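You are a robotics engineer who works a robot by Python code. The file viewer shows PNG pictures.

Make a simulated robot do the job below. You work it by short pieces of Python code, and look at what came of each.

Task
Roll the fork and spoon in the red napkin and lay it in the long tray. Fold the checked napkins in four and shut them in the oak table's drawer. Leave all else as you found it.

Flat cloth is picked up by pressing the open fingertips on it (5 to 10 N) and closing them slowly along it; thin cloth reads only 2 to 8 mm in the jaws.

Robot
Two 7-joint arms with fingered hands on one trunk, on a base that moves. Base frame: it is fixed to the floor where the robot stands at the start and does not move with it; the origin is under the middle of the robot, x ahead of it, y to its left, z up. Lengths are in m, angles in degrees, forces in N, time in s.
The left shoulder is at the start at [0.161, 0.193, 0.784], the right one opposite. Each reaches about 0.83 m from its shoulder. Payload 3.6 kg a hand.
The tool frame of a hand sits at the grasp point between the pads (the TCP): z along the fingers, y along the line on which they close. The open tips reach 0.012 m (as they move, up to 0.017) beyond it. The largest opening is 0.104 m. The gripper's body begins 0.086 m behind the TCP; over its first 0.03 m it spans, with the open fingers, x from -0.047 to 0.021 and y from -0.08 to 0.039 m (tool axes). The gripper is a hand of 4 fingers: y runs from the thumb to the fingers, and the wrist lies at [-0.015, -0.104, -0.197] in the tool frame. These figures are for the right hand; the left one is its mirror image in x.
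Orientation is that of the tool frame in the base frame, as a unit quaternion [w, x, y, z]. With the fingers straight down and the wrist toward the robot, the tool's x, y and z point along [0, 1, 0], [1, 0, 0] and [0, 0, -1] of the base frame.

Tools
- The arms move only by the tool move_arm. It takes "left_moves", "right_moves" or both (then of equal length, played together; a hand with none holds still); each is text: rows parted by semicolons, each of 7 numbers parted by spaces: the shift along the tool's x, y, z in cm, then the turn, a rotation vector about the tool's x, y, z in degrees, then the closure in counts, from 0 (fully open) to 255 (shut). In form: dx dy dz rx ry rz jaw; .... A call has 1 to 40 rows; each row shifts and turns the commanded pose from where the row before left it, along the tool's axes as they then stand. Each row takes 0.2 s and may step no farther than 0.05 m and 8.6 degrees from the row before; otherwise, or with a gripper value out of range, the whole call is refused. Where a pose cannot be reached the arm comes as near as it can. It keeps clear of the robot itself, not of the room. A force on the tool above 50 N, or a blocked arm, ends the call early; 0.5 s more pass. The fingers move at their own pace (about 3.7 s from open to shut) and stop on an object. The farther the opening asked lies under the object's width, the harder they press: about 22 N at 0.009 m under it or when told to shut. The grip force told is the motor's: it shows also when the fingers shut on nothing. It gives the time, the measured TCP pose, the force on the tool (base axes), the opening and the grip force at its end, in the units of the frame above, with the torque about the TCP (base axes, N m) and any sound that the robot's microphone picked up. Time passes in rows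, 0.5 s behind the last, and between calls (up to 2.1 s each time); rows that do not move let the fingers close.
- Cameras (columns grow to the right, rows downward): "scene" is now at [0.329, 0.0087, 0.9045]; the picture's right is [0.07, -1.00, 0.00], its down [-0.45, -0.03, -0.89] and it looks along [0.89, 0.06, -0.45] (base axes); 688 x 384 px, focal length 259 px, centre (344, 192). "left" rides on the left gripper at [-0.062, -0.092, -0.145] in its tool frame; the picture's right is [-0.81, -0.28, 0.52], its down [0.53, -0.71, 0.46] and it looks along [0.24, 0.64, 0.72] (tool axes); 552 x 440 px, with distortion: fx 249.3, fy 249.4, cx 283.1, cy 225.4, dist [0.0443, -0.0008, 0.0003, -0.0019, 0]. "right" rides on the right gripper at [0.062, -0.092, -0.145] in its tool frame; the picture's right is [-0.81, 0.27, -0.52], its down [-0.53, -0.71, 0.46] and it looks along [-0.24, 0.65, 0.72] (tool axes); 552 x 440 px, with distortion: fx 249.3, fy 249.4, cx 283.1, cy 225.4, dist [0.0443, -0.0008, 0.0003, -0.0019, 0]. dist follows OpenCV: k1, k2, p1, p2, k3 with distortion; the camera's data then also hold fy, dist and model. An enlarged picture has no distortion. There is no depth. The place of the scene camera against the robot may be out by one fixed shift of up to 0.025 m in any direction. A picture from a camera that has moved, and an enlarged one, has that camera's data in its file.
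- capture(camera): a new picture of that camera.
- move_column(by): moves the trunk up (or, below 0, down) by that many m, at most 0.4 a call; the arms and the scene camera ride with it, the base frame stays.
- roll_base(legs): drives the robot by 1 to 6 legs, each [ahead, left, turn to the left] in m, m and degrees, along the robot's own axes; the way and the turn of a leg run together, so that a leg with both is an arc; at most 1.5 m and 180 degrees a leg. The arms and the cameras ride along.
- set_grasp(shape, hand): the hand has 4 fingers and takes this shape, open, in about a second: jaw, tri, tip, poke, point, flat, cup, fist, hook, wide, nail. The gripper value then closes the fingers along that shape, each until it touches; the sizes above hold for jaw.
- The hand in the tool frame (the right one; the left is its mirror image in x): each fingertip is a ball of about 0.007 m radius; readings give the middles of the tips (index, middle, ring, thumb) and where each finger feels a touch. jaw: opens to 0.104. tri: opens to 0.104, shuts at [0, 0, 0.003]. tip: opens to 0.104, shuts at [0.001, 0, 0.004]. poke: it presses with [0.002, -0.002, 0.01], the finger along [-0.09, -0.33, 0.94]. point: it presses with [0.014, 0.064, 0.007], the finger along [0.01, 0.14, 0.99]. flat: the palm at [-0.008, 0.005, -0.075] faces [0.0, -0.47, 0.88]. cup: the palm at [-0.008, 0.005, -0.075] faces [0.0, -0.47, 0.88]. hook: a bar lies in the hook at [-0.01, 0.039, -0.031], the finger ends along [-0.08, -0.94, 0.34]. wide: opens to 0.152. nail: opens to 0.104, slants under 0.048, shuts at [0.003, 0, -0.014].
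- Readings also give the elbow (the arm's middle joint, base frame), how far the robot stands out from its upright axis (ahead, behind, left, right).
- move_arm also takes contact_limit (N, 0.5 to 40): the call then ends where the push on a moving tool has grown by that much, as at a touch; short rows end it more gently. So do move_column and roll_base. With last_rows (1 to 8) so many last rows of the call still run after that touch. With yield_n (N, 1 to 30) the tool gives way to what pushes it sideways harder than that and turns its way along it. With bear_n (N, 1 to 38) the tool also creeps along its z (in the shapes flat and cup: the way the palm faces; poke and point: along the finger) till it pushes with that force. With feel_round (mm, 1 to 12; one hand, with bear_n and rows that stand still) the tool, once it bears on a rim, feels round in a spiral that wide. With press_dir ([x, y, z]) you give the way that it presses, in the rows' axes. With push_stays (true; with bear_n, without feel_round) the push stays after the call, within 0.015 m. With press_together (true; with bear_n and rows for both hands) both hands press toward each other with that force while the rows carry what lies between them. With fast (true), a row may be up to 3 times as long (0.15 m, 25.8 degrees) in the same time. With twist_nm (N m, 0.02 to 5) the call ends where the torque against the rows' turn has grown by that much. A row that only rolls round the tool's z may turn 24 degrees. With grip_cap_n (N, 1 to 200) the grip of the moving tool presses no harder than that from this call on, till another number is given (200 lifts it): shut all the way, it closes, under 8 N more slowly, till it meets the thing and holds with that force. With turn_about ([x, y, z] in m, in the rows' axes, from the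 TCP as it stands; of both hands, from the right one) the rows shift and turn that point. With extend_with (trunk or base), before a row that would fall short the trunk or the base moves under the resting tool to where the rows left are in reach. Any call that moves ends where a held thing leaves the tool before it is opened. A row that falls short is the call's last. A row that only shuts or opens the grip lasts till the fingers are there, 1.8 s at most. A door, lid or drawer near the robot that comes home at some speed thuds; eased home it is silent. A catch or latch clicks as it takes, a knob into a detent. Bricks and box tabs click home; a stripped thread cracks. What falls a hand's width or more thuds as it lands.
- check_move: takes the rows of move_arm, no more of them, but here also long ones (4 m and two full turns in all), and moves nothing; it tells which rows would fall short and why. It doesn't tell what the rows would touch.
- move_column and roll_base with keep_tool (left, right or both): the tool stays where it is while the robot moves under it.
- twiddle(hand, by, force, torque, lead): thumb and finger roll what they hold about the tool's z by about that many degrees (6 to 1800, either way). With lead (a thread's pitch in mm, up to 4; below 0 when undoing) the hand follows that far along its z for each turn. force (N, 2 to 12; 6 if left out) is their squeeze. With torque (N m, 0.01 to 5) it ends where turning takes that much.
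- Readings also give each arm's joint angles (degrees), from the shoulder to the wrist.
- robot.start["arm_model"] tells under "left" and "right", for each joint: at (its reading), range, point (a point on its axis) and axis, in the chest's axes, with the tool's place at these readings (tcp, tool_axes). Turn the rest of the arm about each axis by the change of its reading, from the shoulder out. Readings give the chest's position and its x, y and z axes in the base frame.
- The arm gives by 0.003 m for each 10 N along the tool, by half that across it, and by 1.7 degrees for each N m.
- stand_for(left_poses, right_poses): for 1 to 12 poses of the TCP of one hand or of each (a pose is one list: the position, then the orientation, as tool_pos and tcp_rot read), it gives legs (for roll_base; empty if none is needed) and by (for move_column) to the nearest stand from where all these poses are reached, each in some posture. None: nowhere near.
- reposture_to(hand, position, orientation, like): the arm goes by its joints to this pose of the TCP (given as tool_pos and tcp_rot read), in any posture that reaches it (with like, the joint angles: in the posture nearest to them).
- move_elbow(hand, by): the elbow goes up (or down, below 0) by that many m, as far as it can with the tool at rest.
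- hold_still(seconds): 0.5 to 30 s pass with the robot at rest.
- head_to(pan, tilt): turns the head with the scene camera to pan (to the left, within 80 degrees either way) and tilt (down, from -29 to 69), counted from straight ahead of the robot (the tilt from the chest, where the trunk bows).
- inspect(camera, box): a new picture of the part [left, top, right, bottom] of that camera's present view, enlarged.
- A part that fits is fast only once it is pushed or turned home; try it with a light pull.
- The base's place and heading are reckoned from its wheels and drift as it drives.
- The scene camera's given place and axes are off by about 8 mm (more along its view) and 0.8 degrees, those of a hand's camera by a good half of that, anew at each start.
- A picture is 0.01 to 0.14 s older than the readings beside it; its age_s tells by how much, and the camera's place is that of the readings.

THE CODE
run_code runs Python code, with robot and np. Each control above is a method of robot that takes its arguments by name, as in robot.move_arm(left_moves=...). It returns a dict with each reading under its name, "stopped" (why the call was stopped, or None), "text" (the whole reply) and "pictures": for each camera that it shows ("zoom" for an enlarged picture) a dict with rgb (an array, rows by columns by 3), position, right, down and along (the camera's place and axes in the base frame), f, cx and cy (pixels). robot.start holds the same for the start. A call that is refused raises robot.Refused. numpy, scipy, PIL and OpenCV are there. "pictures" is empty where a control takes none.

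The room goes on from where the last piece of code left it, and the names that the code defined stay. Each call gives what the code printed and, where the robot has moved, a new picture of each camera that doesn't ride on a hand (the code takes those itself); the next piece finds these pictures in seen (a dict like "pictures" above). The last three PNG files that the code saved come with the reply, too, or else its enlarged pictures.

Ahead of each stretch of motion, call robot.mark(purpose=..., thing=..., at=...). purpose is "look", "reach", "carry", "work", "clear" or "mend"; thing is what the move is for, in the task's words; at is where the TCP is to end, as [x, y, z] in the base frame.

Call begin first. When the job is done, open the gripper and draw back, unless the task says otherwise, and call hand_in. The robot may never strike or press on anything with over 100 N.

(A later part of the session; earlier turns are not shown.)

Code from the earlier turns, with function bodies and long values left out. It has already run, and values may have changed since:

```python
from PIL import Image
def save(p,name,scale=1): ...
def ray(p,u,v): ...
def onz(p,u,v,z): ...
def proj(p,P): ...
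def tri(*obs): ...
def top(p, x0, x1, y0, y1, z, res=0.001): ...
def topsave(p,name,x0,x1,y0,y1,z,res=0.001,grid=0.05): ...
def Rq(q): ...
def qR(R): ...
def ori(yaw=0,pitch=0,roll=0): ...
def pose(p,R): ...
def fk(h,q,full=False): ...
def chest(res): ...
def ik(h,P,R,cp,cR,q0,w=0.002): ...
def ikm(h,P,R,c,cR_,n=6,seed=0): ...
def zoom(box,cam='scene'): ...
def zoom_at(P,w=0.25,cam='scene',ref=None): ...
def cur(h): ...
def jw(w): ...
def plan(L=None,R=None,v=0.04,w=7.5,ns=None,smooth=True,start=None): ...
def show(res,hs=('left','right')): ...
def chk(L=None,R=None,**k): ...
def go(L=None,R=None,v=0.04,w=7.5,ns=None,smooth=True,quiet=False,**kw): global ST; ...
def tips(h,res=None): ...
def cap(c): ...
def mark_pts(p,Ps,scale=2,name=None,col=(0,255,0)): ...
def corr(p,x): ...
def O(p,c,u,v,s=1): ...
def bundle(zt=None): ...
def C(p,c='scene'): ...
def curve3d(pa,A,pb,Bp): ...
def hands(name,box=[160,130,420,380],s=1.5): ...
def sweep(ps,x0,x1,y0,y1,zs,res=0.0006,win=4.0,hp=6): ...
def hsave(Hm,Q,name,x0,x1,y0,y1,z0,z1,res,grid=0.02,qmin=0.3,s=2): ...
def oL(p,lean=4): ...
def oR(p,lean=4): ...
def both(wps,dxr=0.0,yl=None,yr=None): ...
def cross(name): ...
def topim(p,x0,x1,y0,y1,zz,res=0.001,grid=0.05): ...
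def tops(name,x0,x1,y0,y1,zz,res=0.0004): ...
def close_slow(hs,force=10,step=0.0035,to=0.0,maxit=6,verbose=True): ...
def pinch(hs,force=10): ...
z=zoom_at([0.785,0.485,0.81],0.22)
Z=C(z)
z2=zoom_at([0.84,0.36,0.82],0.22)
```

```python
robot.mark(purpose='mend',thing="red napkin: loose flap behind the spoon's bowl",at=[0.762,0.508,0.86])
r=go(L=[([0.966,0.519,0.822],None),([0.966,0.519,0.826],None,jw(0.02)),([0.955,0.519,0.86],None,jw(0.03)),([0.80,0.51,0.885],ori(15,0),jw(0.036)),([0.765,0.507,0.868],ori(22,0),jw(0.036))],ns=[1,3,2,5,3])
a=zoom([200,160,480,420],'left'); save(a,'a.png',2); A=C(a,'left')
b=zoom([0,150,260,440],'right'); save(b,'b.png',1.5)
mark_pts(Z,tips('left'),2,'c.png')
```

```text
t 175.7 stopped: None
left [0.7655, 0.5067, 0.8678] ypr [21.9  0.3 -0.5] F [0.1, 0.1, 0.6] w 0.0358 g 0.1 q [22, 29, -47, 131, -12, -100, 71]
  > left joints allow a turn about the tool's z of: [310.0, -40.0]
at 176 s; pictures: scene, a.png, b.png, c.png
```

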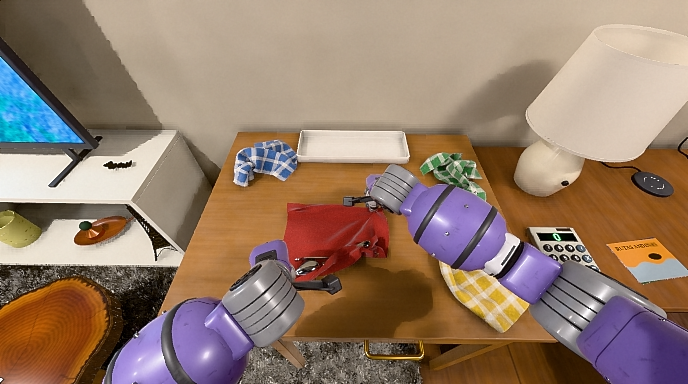

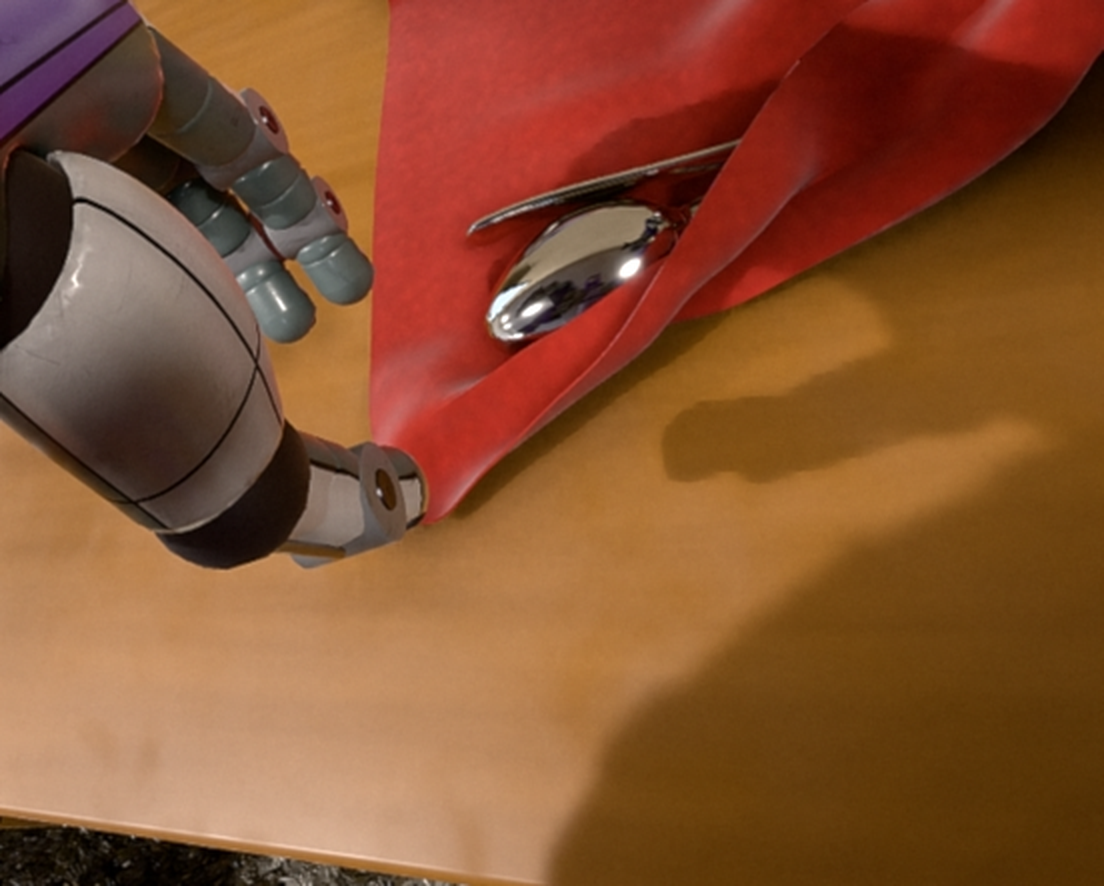

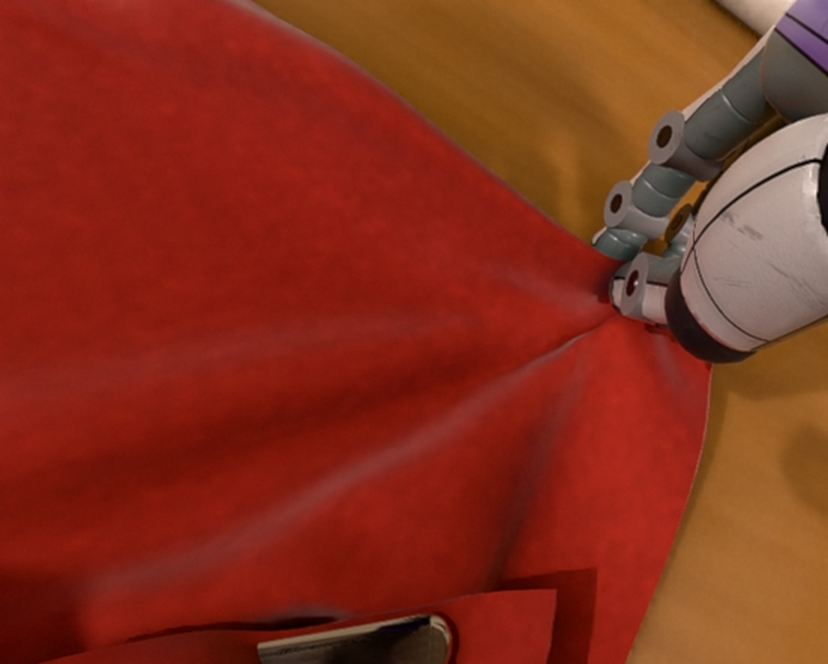

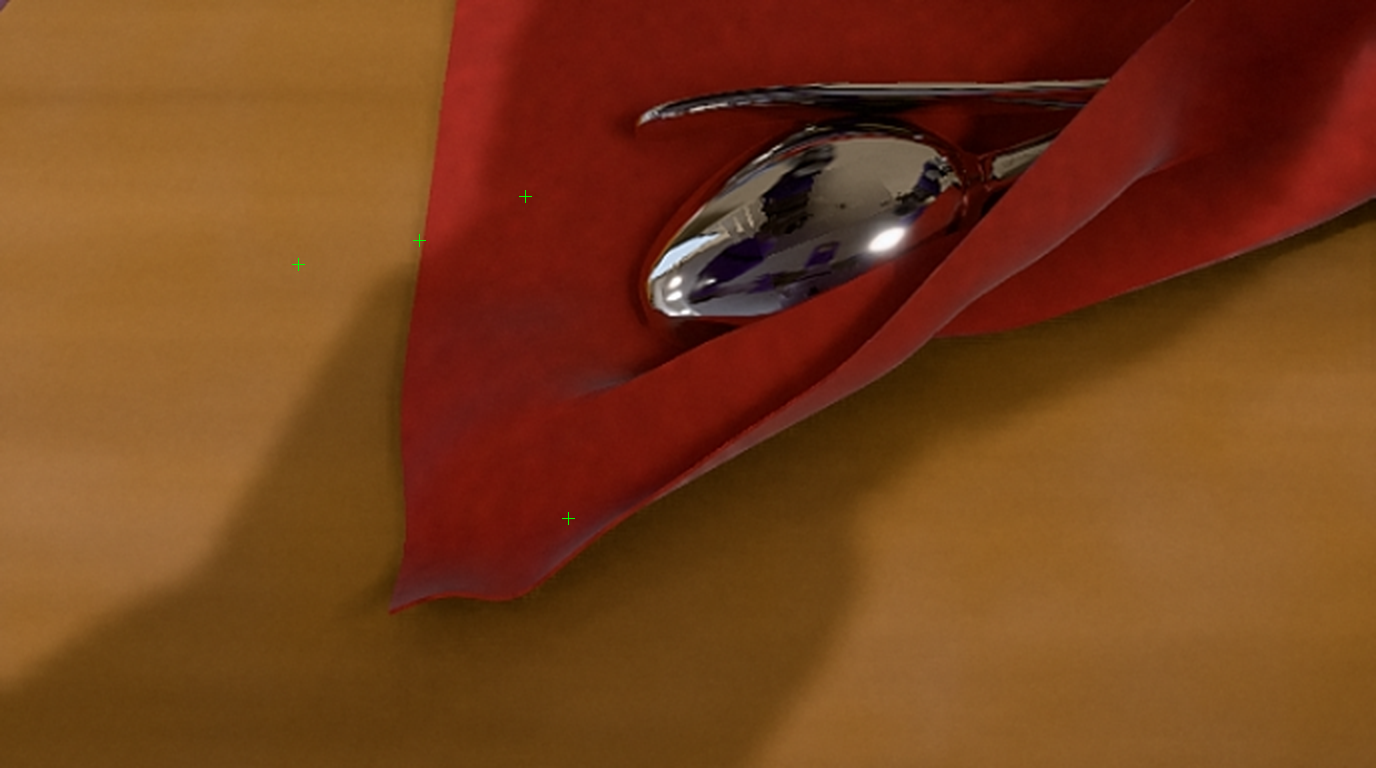

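```python
edgeS=np.array([(392,611),(440,597),(520,595),(600,535),(690,475),(770,418),(850,355),(900,305),(960,240),(1030,165),(1110,80),(1190,0)])/2
for P,e in curve3d(A,np.array([(435,520),(480,480),(530,425),(590,368),(625,325),(660,270),(700,205),(738,140)])/2,Z,edgeS): print(P,e)
print('bowl tip',tri((A,495/2,328/2),(Z,652/2,303/2)),'fork end',tri((A,470/2,232/2),(Z,640/2,122/2)))
```

```text
[0.7486 0.5143 0.8096] [0.0005, 0.0005]
[0.7617 0.5088 0.7933] [0.0, 0.0]
[0.7701 0.4888 0.8069] [0.0001, 0.0001]
[0.7839 0.4731 0.8041] [0.0001, 0.0001]
[0.7925 0.4623 0.8073] [0.0001, 0.0001]
[0.8026 0.4511 0.8127] [0.0002, 0.0002]
[0.8145 0.4384 0.8191] [0.0001, 0.0001]
[0.8251 0.4263 0.8264] [0.0001, 0.0001]
bowl tip (array([0.802 , 0.501 , 0.7986]), [0.0006, 0.0006]) fork end (array([0.8325, 0.5059, 0.8038]), [0.0005, 0.0005])
at 176 s; pictures: none, as the robot has not moved
```

```python
robot.mark(purpose='mend',thing="red napkin: loose flap behind the spoon's bowl",at=[0.762,0.511,0.812])
r=go(L=[([0.762,0.511,0.8165],ori(22,0))],ns=[5],quiet=True)
A,Bc=hands('a.png',[200,170,420,390])
r=pinch(['left'],6)
pl=cur('left')[0]
r=go(L=[(pl+[0.001,0,0.008],None),(pl+[0.012,0.003,0.03],ori(15,-3))],ns=[2,3])
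A,Bc=hands('b.png',[200,100,500,400])
```

```text
t 183.6 stopped: None
left [0.7633, 0.5112, 0.811] ypr [22.2  0.4  0. ] F [20.7, 1.7, 8.2] w 0.0052 g 22.2 q [18, 30, -49, 122, -16, -90, 75]
  > left_mean force: [0.49, -0.13, 6.2]
  > right_mean force: [-0.37, -0.15, -0.11]
  > left joints allow a turn about the tool's z of: [310.0, -50.0]
[[-0.0065, 0.0068, 0.0025], [0.0111, 0.0092, 0.0029], [0.0272, 0.0055, 0.0006], [0.0015, 0.0003, -0.0007]]
t 185.1 stopped: None
left [0.775, 0.5144, 0.8381] ypr [15.1 -3.1  0.1] F [0.2, 0.2, 0.3] w 0.0022 g 21.9 q [22, 33, -45, 126, -4, -91, 66]
  > left joints allow a turn about the tool's z of: [270.0, -50.0]
at 185 s; pictures: scene, a.png, b.png
```

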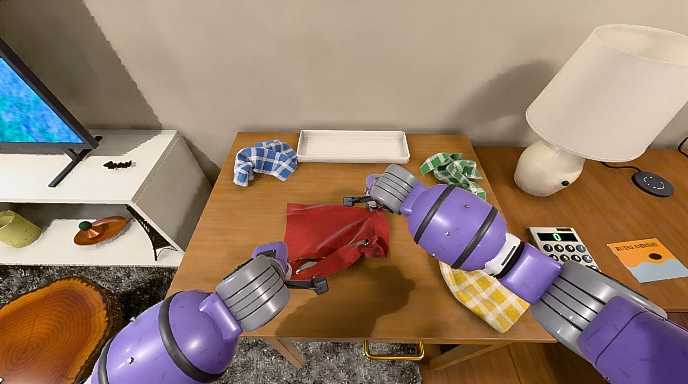

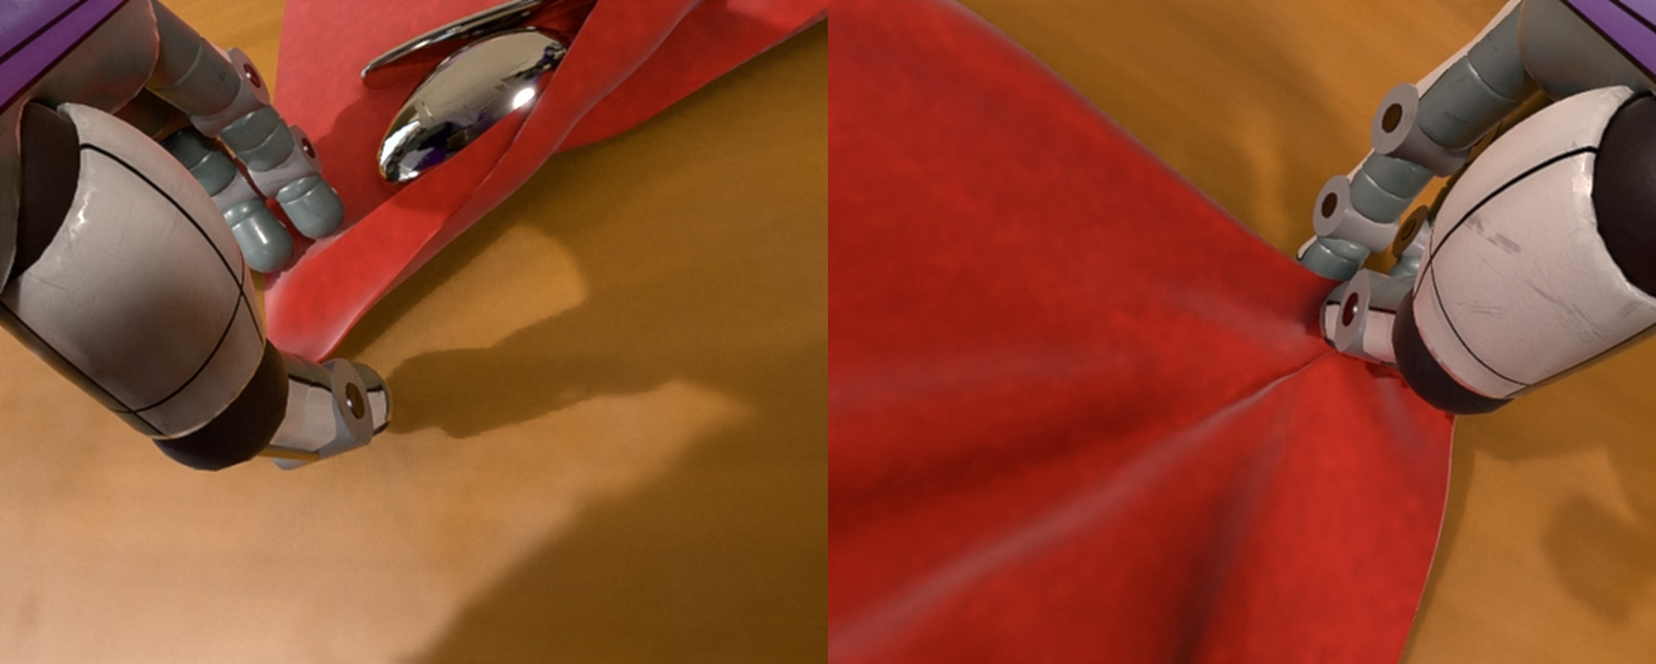

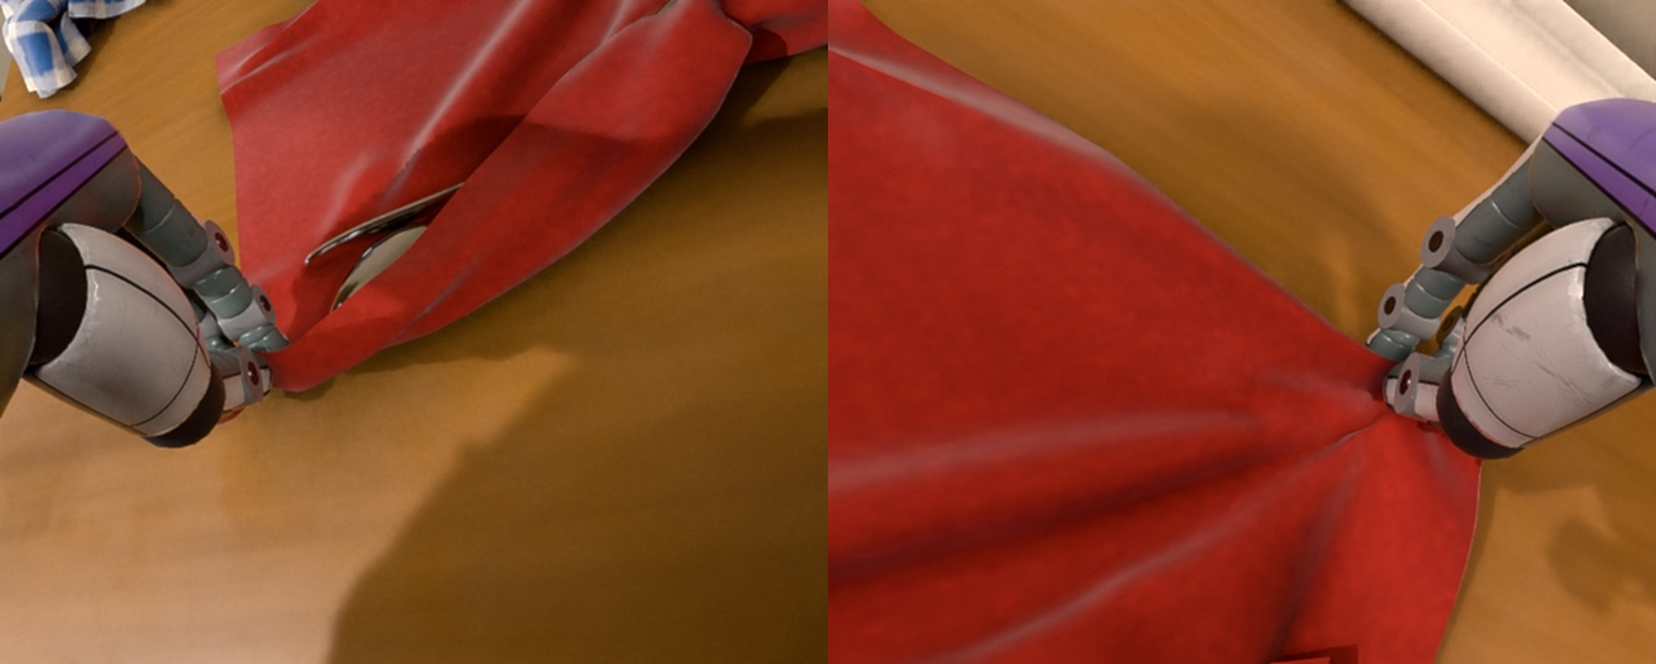

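```python
robot.mark(purpose='work',thing="red napkin: flap over the spoon's bowl",at=[0.852,0.518,0.826])
r=go(L=[([0.80,0.517,0.852],ori(6,-4)),([0.832,0.518,0.846],ori(0,-4)),([0.853,0.518,0.827],ori(0,0))],ns=[3,3,3])
A,Bc=hands('a.png',[200,100,552,440])
z=zoom_at([0.83,0.41,0.81],0.4); save(z,'b.png',2)
```

```text
t 187.4 stopped: None
left [0.8517, 0.5175, 0.8267] ypr [-0.2 -0.2 -0. ] F [0.0, 0.0, 0.7] w 0.0021 g 22.2 q [31, 35, -45, 113, 7, -73, 52]
  > left joints allow a turn about the tool's z of: [230.0, -80.0]
at 187 s; pictures: scene, a.png, b.png
```

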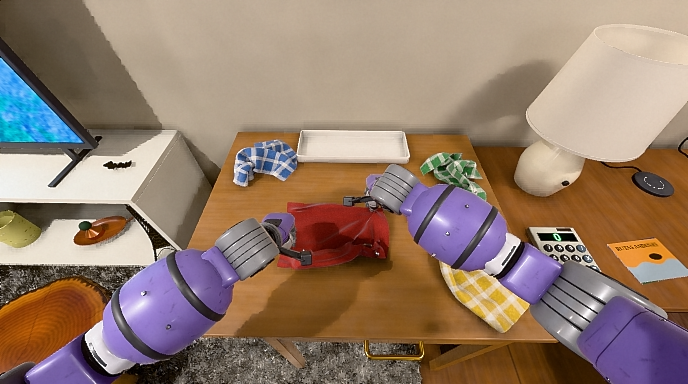

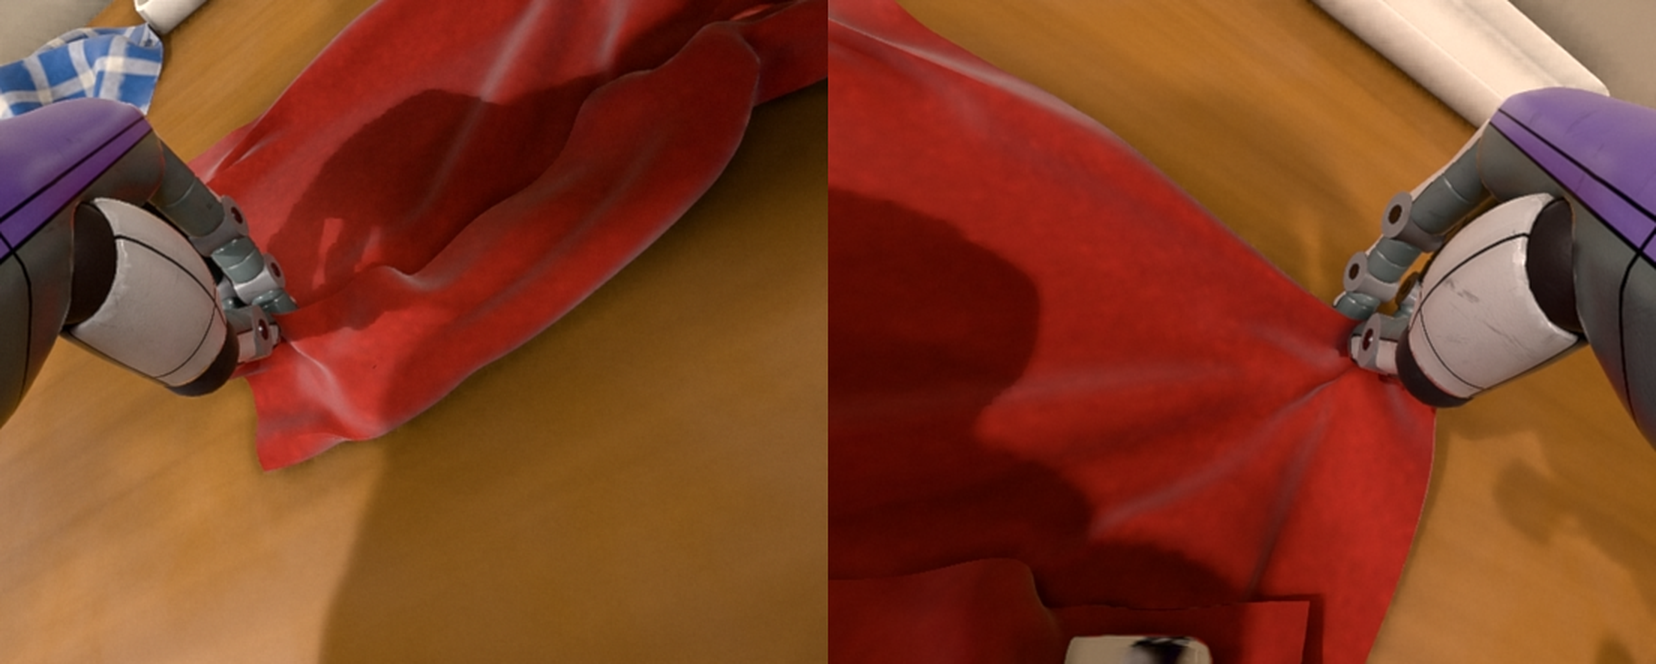

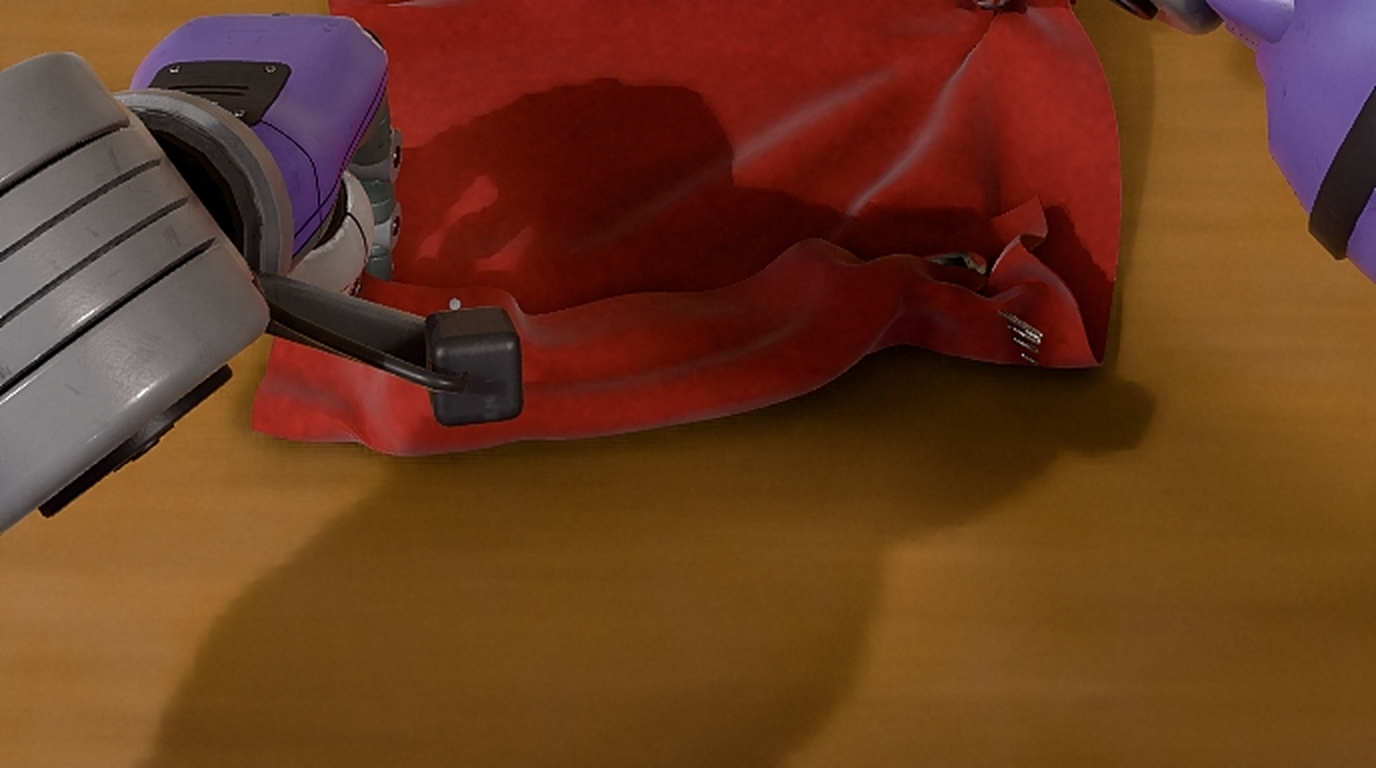

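```python
robot.mark(purpose='clear',thing="red napkin's flap",at=[0.87,0.518,0.85])
r=go(L=[([0.856,0.518,0.823],None),([0.862,0.518,0.825],None,jw(0.014)),([0.874,0.518,0.848],None,jw(0.022))],ns=[1,3,3],quiet=True)
robot.mark(purpose='reach',thing="red napkin's far left corner",at=[0.958,0.512,0.835])
r=go(L=[([0.92,0.515,0.852],ori(0,-0.5),jw(0.04)),([0.958,0.512,0.836],ori(0,-0.5),jw(0.05))],ns=[3,3])
a=zoom([180,120,480,420],'left'); A=C(a,'left'); mark_pts(A,tips('left')-[0,0,0.031],2,'a.png')
z=zoom_at([0.88,0.41,0.81],0.44); save(z,'b.png',2)
```

```text
t 190.8 stopped: None
left [0.9588, 0.5121, 0.8358] ypr [-0.2 -0.3 -0. ] F [0.1, 0.5, 0.2] w 0.0491 g 0.1 q [46, 26, -44, 92, 14, -68, 43]
  > left joints allow a turn about the tool's z of: [110.0, -110.0]
at 191 s; pictures: scene, a.png, b.png
```

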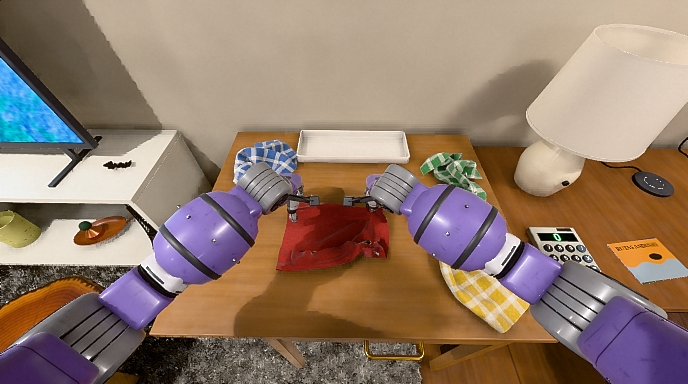

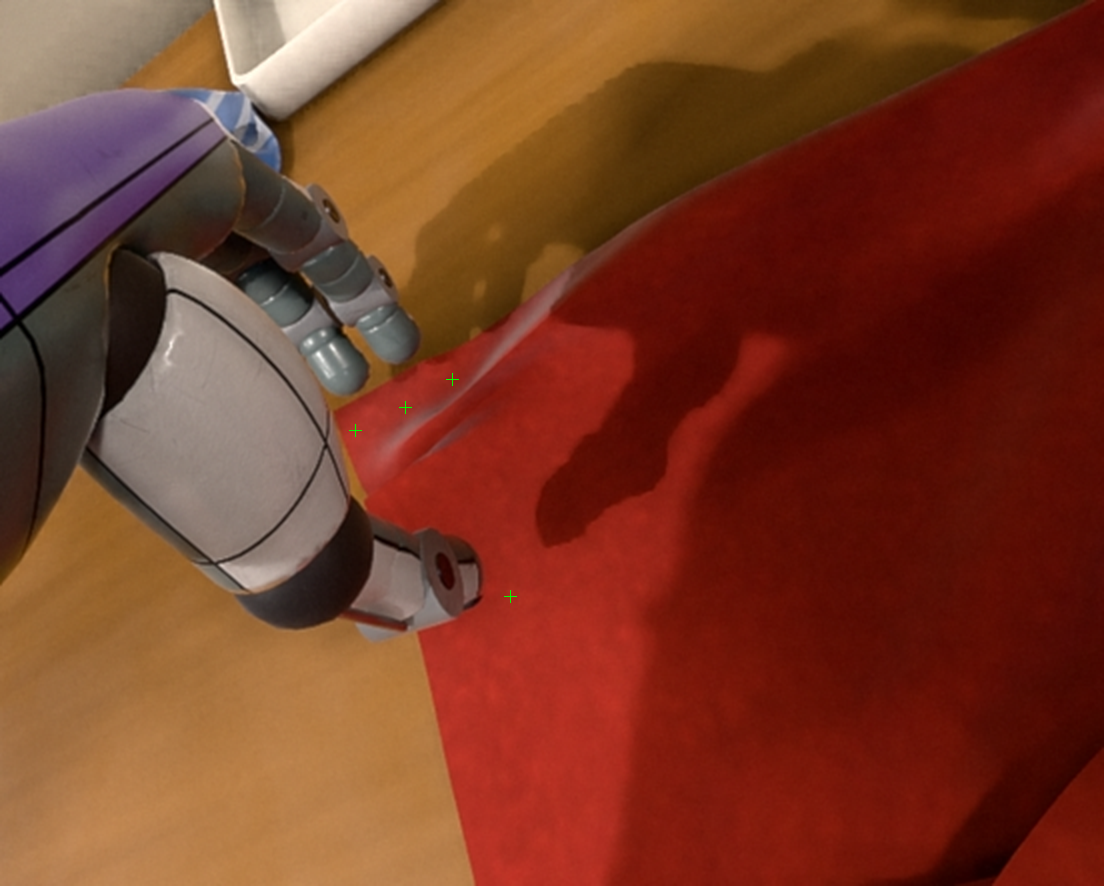

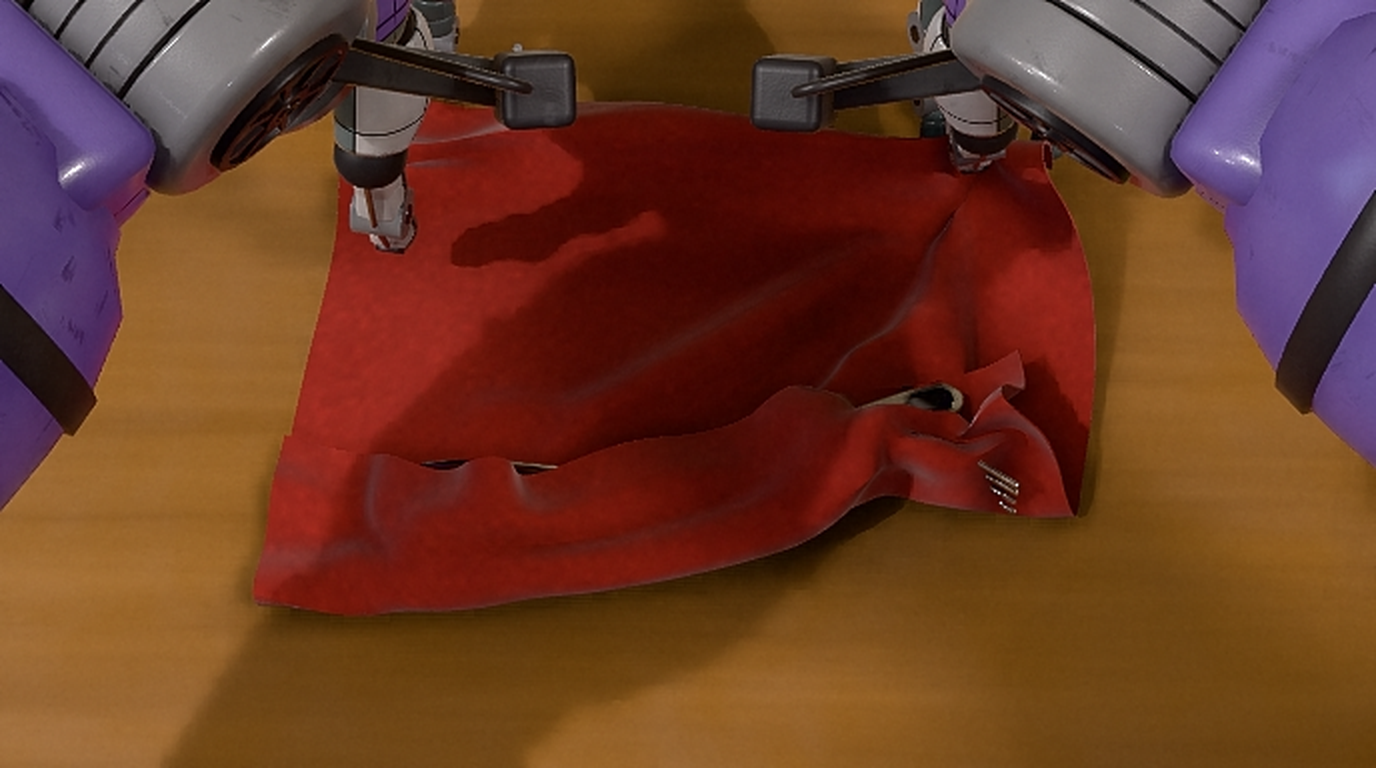

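```python
robot.mark(purpose='work',thing="red napkin: pinch its far left corner",at=[0.962,0.512,0.811])
r=go(L=[([0.962,0.512,0.8165],ori(0,-0.5),jw(0.048))],ns=[3],quiet=True)
r=pinch(['left'],10)
pl=cur('left')[0]
robot.mark(purpose='work',thing="wrap the red napkin over the fork and spoon",at=[0.87,0.32,0.89])
r=go(L=[(pl+[0,0,0.008],None),([0.952,0.513,0.845],None),([0.915,0.514,0.887],None),([0.858,0.515,0.908],ori(0,0))],R=[(None,None),([0.953,0.318,0.846],None),([0.92,0.318,0.877],None),([0.87,0.318,0.892],ori(0,0))],ns=[3,4,4,4])
A,Bc=hands('a.png',[160,120,552,440])
z=zoom_at([0.83,0.41,0.83],0.42); save(z,'b.png',2)
```

```text
t 198.6 stopped: None
left [0.965, 0.5101, 0.8106] ypr [ 0.3  0.6 -0.5] F [-0.9, 0.4, 10.2] w 0.007 g 21.9 q [45, 24, -45, 86, 12, -62, 44]
  > left_mean force: [-0.42, 0.89, 10.37]
  > right_mean force: [-0.44, -0.26, -0.02]
  > left joints allow a turn about the tool's z of: [100.0, -70.0]
[[-0.0044, 0.0102, 0.0031], [0.0111, 0.0064, 0.0021], [0.0276, 0.0057, 0.0005], [0.0001, -0.0023, 0.0009]]
t 202.0 stopped: None
left [0.8565, 0.5154, 0.9038] ypr [ 0.  -0.4  0.2] F [0.5, -0.8, 0.3] w 0.0036 g 22.1 q [37, 36, -42, 123, 13, -86, 50]
right [0.8704, 0.318, 0.8913] ypr [-0.  -0.1 -0.1] F [-0.3, 0.5, 0.1] w 0.0003 g 21.7 q [49, 31, -57, 116, 12, -87, 61]
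  > left joints allow a turn about the tool's z of: [230.0, -60.0]
  > right joints allow a turn about the tool's z of: [40.0, -230.0]
at 202 s; pictures: scene, a.png, b.png
```

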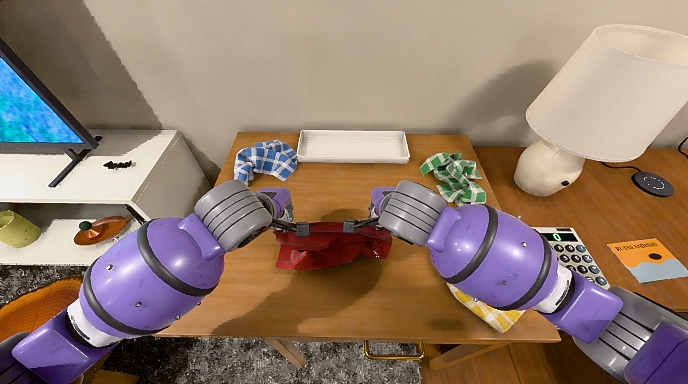

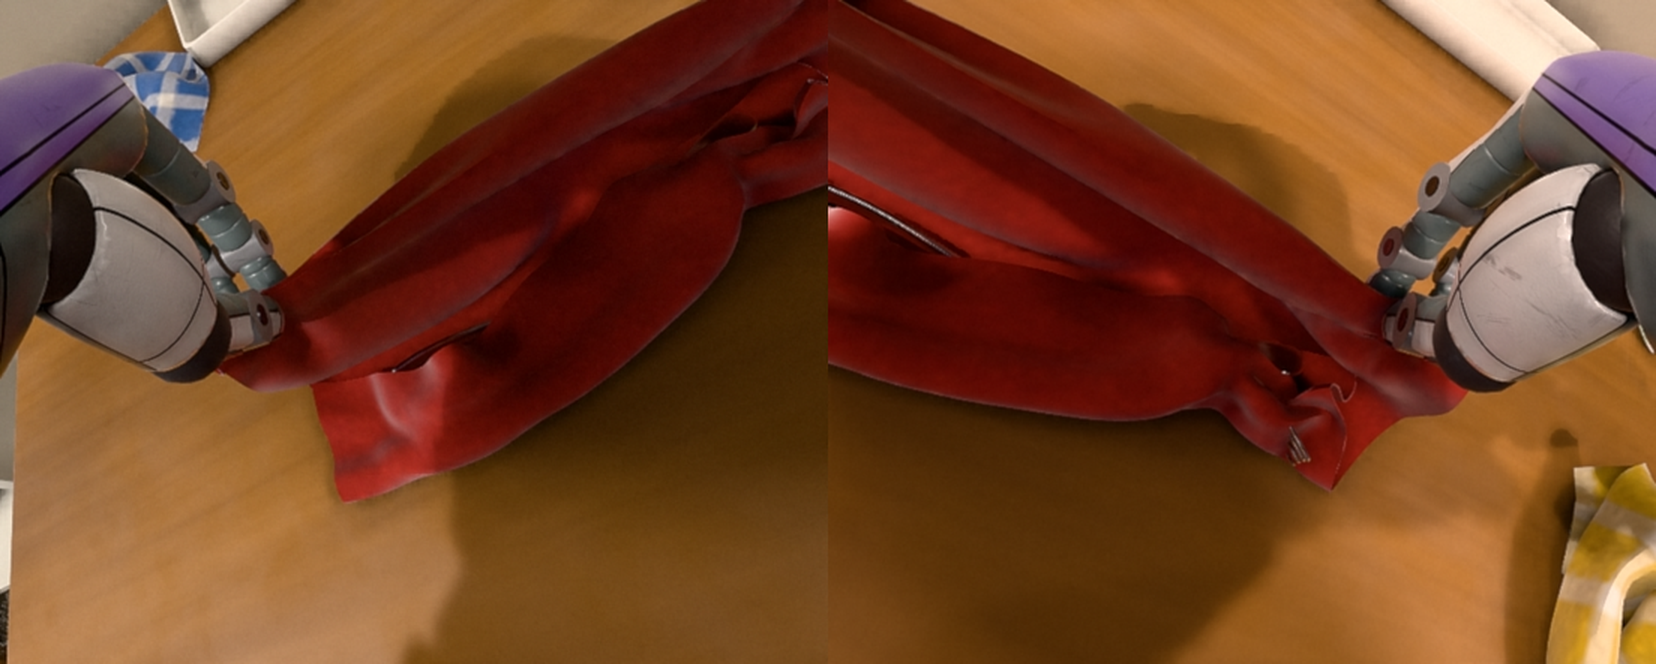

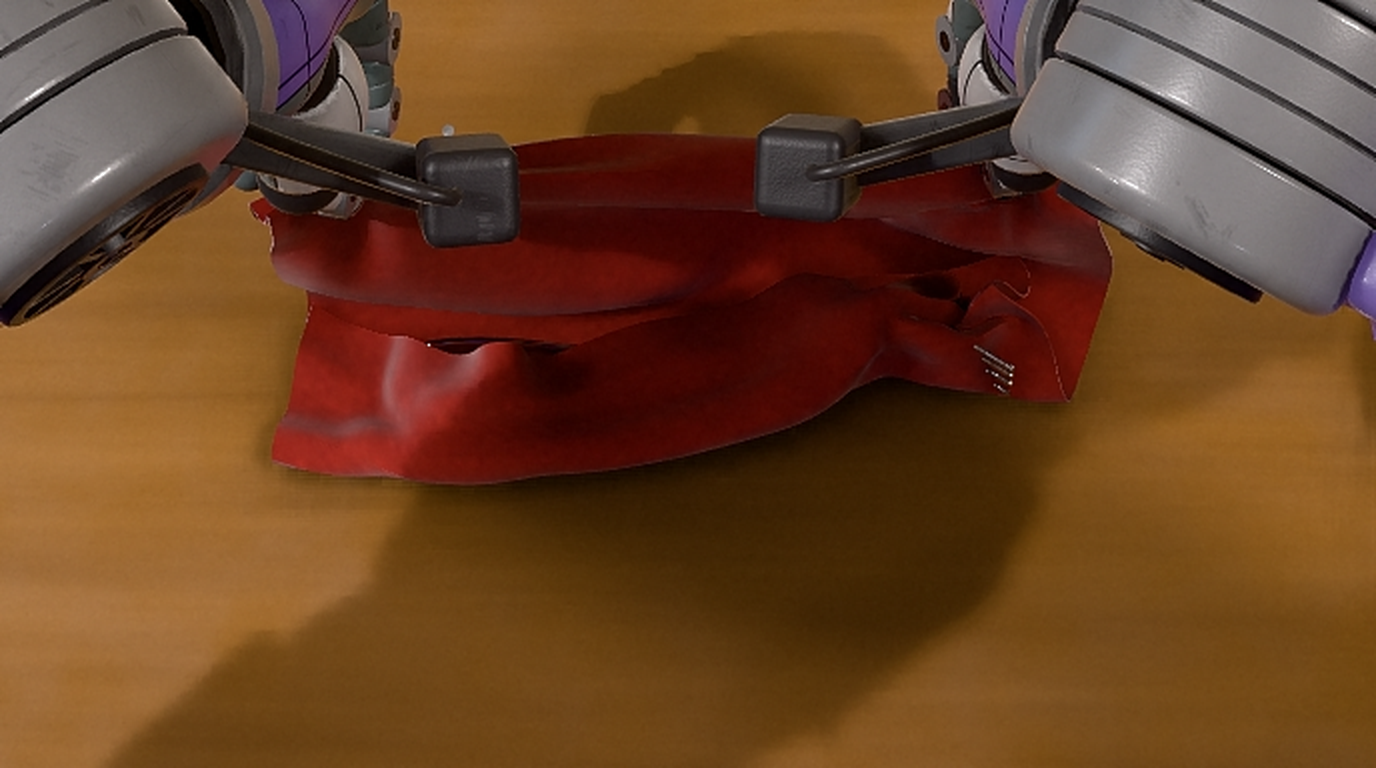

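```python
robot.mark(purpose='work',thing="wrap the red napkin over the fork and spoon",at=[0.79,0.318,0.836])
r=go(L=[([0.80,0.515,0.898],None),([0.762,0.515,0.866],None),([0.746,0.515,0.834],ori(0,2))],R=[([0.83,0.318,0.887],None),([0.802,0.318,0.863],None),([0.79,0.318,0.836],ori(0,2))],ns=[4,4,4])
A,Bc=hands('a.png',[160,20,552,400])
z=zoom_at([0.81,0.41,0.82],0.42); save(z,'b.png',2)
```

```text
t 204.9 stopped: None
left [0.7463, 0.5148, 0.8351] ypr [-0.2  1.9  0.1] F [0.8, -2.5, 0.6] w 0.0036 g 21.3 q [17, 42, -49, 131, -8, -77, 62]
right [0.7898, 0.3191, 0.8364] ypr [ 0.2  1.8 -0.2] F [-0.7, 2.2, 0.1] w 0.0003 g 21.7 q [36, 35, -65, 122, -4, -84, 70]
  > left joints allow a turn about the tool's z of: [300.0, -70.0]
  > right joints allow a turn about the tool's z of: [70.0, -270.0]
at 205 s; pictures: scene, a.png, b.png
```

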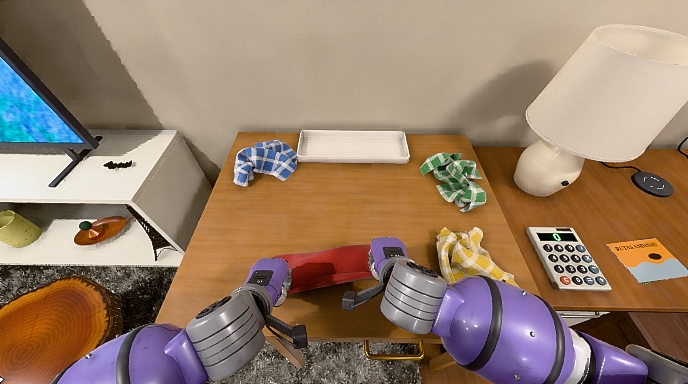

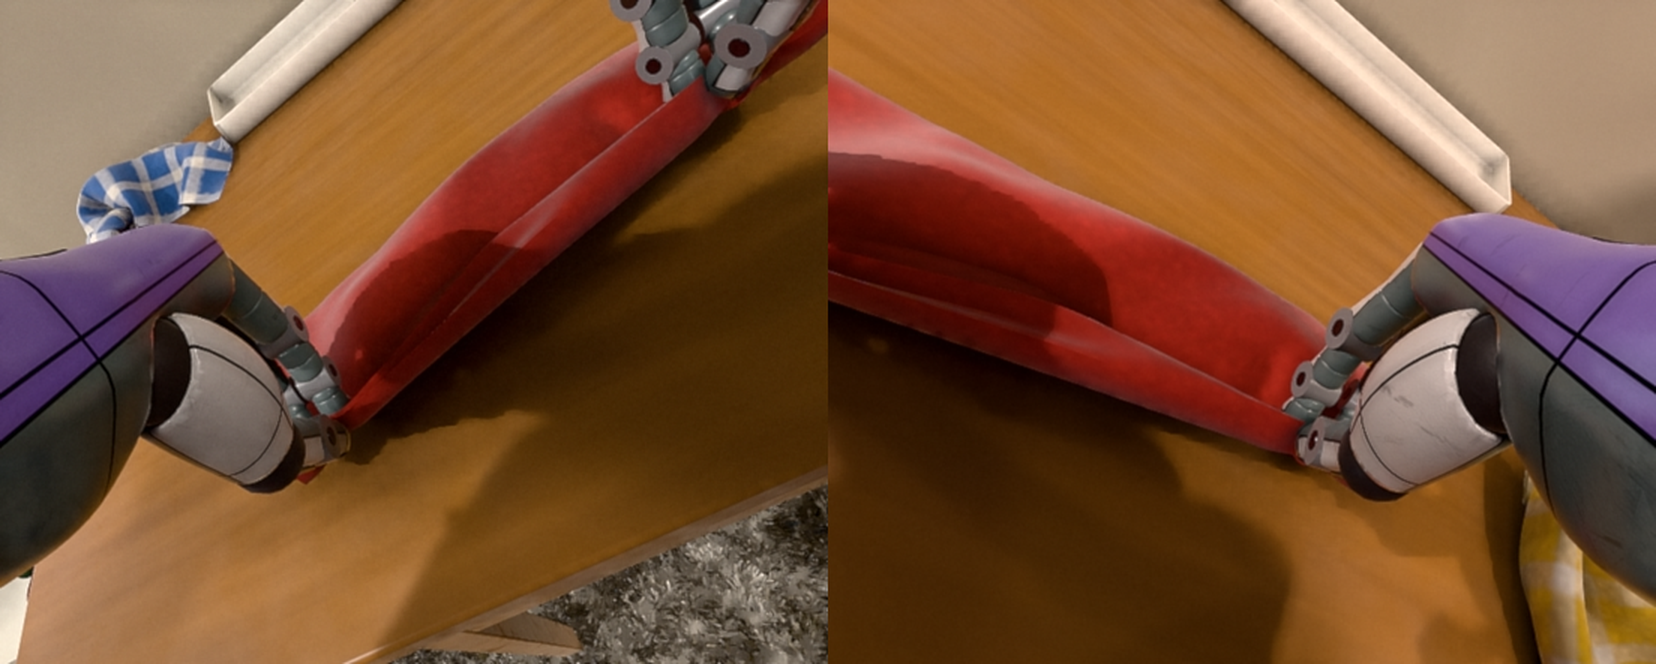

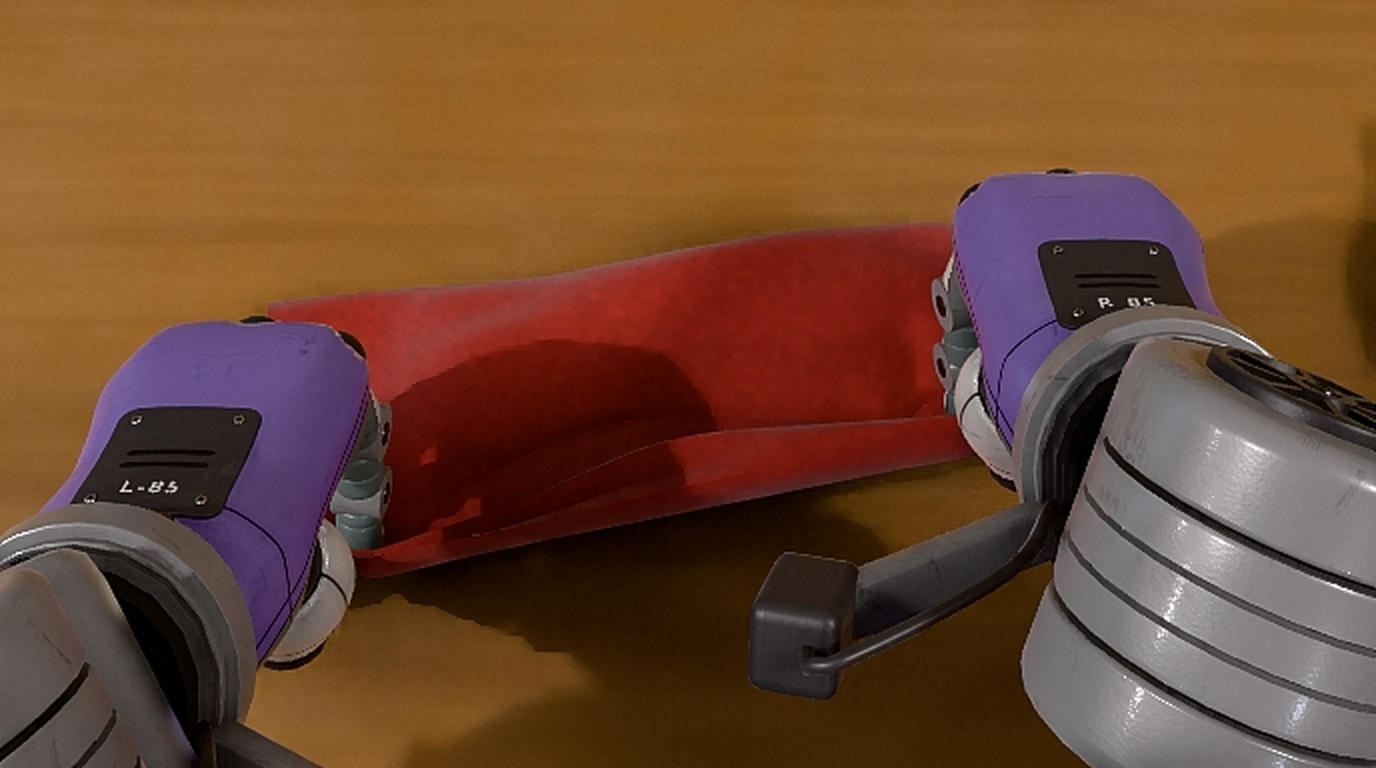

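```python
robot.mark(purpose='clear',thing="red napkin's outer edge",at=[0.745,0.32,0.85])
r=go(L=[([0.744,0.512,0.822],ori(0,0)),([0.738,0.512,0.82],None,jw(0.012)),([0.722,0.512,0.82],None,jw(0.018)),([0.712,0.512,0.828],None,jw(0.022)),([0.73,0.505,0.868],None,jw(0.03))],
     R=[([0.787,0.321,0.822],ori(0,0)),([0.781,0.321,0.82],None,jw(0.012)),([0.765,0.321,0.82],None,jw(0.018)),([0.752,0.321,0.828],None,jw(0.022)),([0.76,0.321,0.868],None,jw(0.03))],ns=[2,3,2,2,3])
A,Bc=hands('a.png',[160,20,552,400])
z=zoom_at([0.80,0.41,0.82],0.42); save(z,'b.png',2)
tops('c.png',0.70,0.92,0.24,0.58,0.81)
```

```text
t 207.7 stopped: None
left [0.7309, 0.5058, 0.8675] ypr [ 0.3  0.2 -0. ] F [0.2, -0.1, 0.2] w 0.0307 g 0.0 q [18, 41, -49, 138, -5, -86, 60]
right [0.76, 0.3198, 0.8677] ypr [0.2 0.1 0.1] F [-0.3, -0.4, 0.1] w 0.0311 g 0.0 q [35, 36, -64, 132, -2, -92, 69]
  > left joints allow a turn about the tool's z of: [280.0, -60.0]
  > right joints allow a turn about the tool's z of: [50.0, -280.0]
at 208 s; pictures: scene, a.png, b.png, c.png
```

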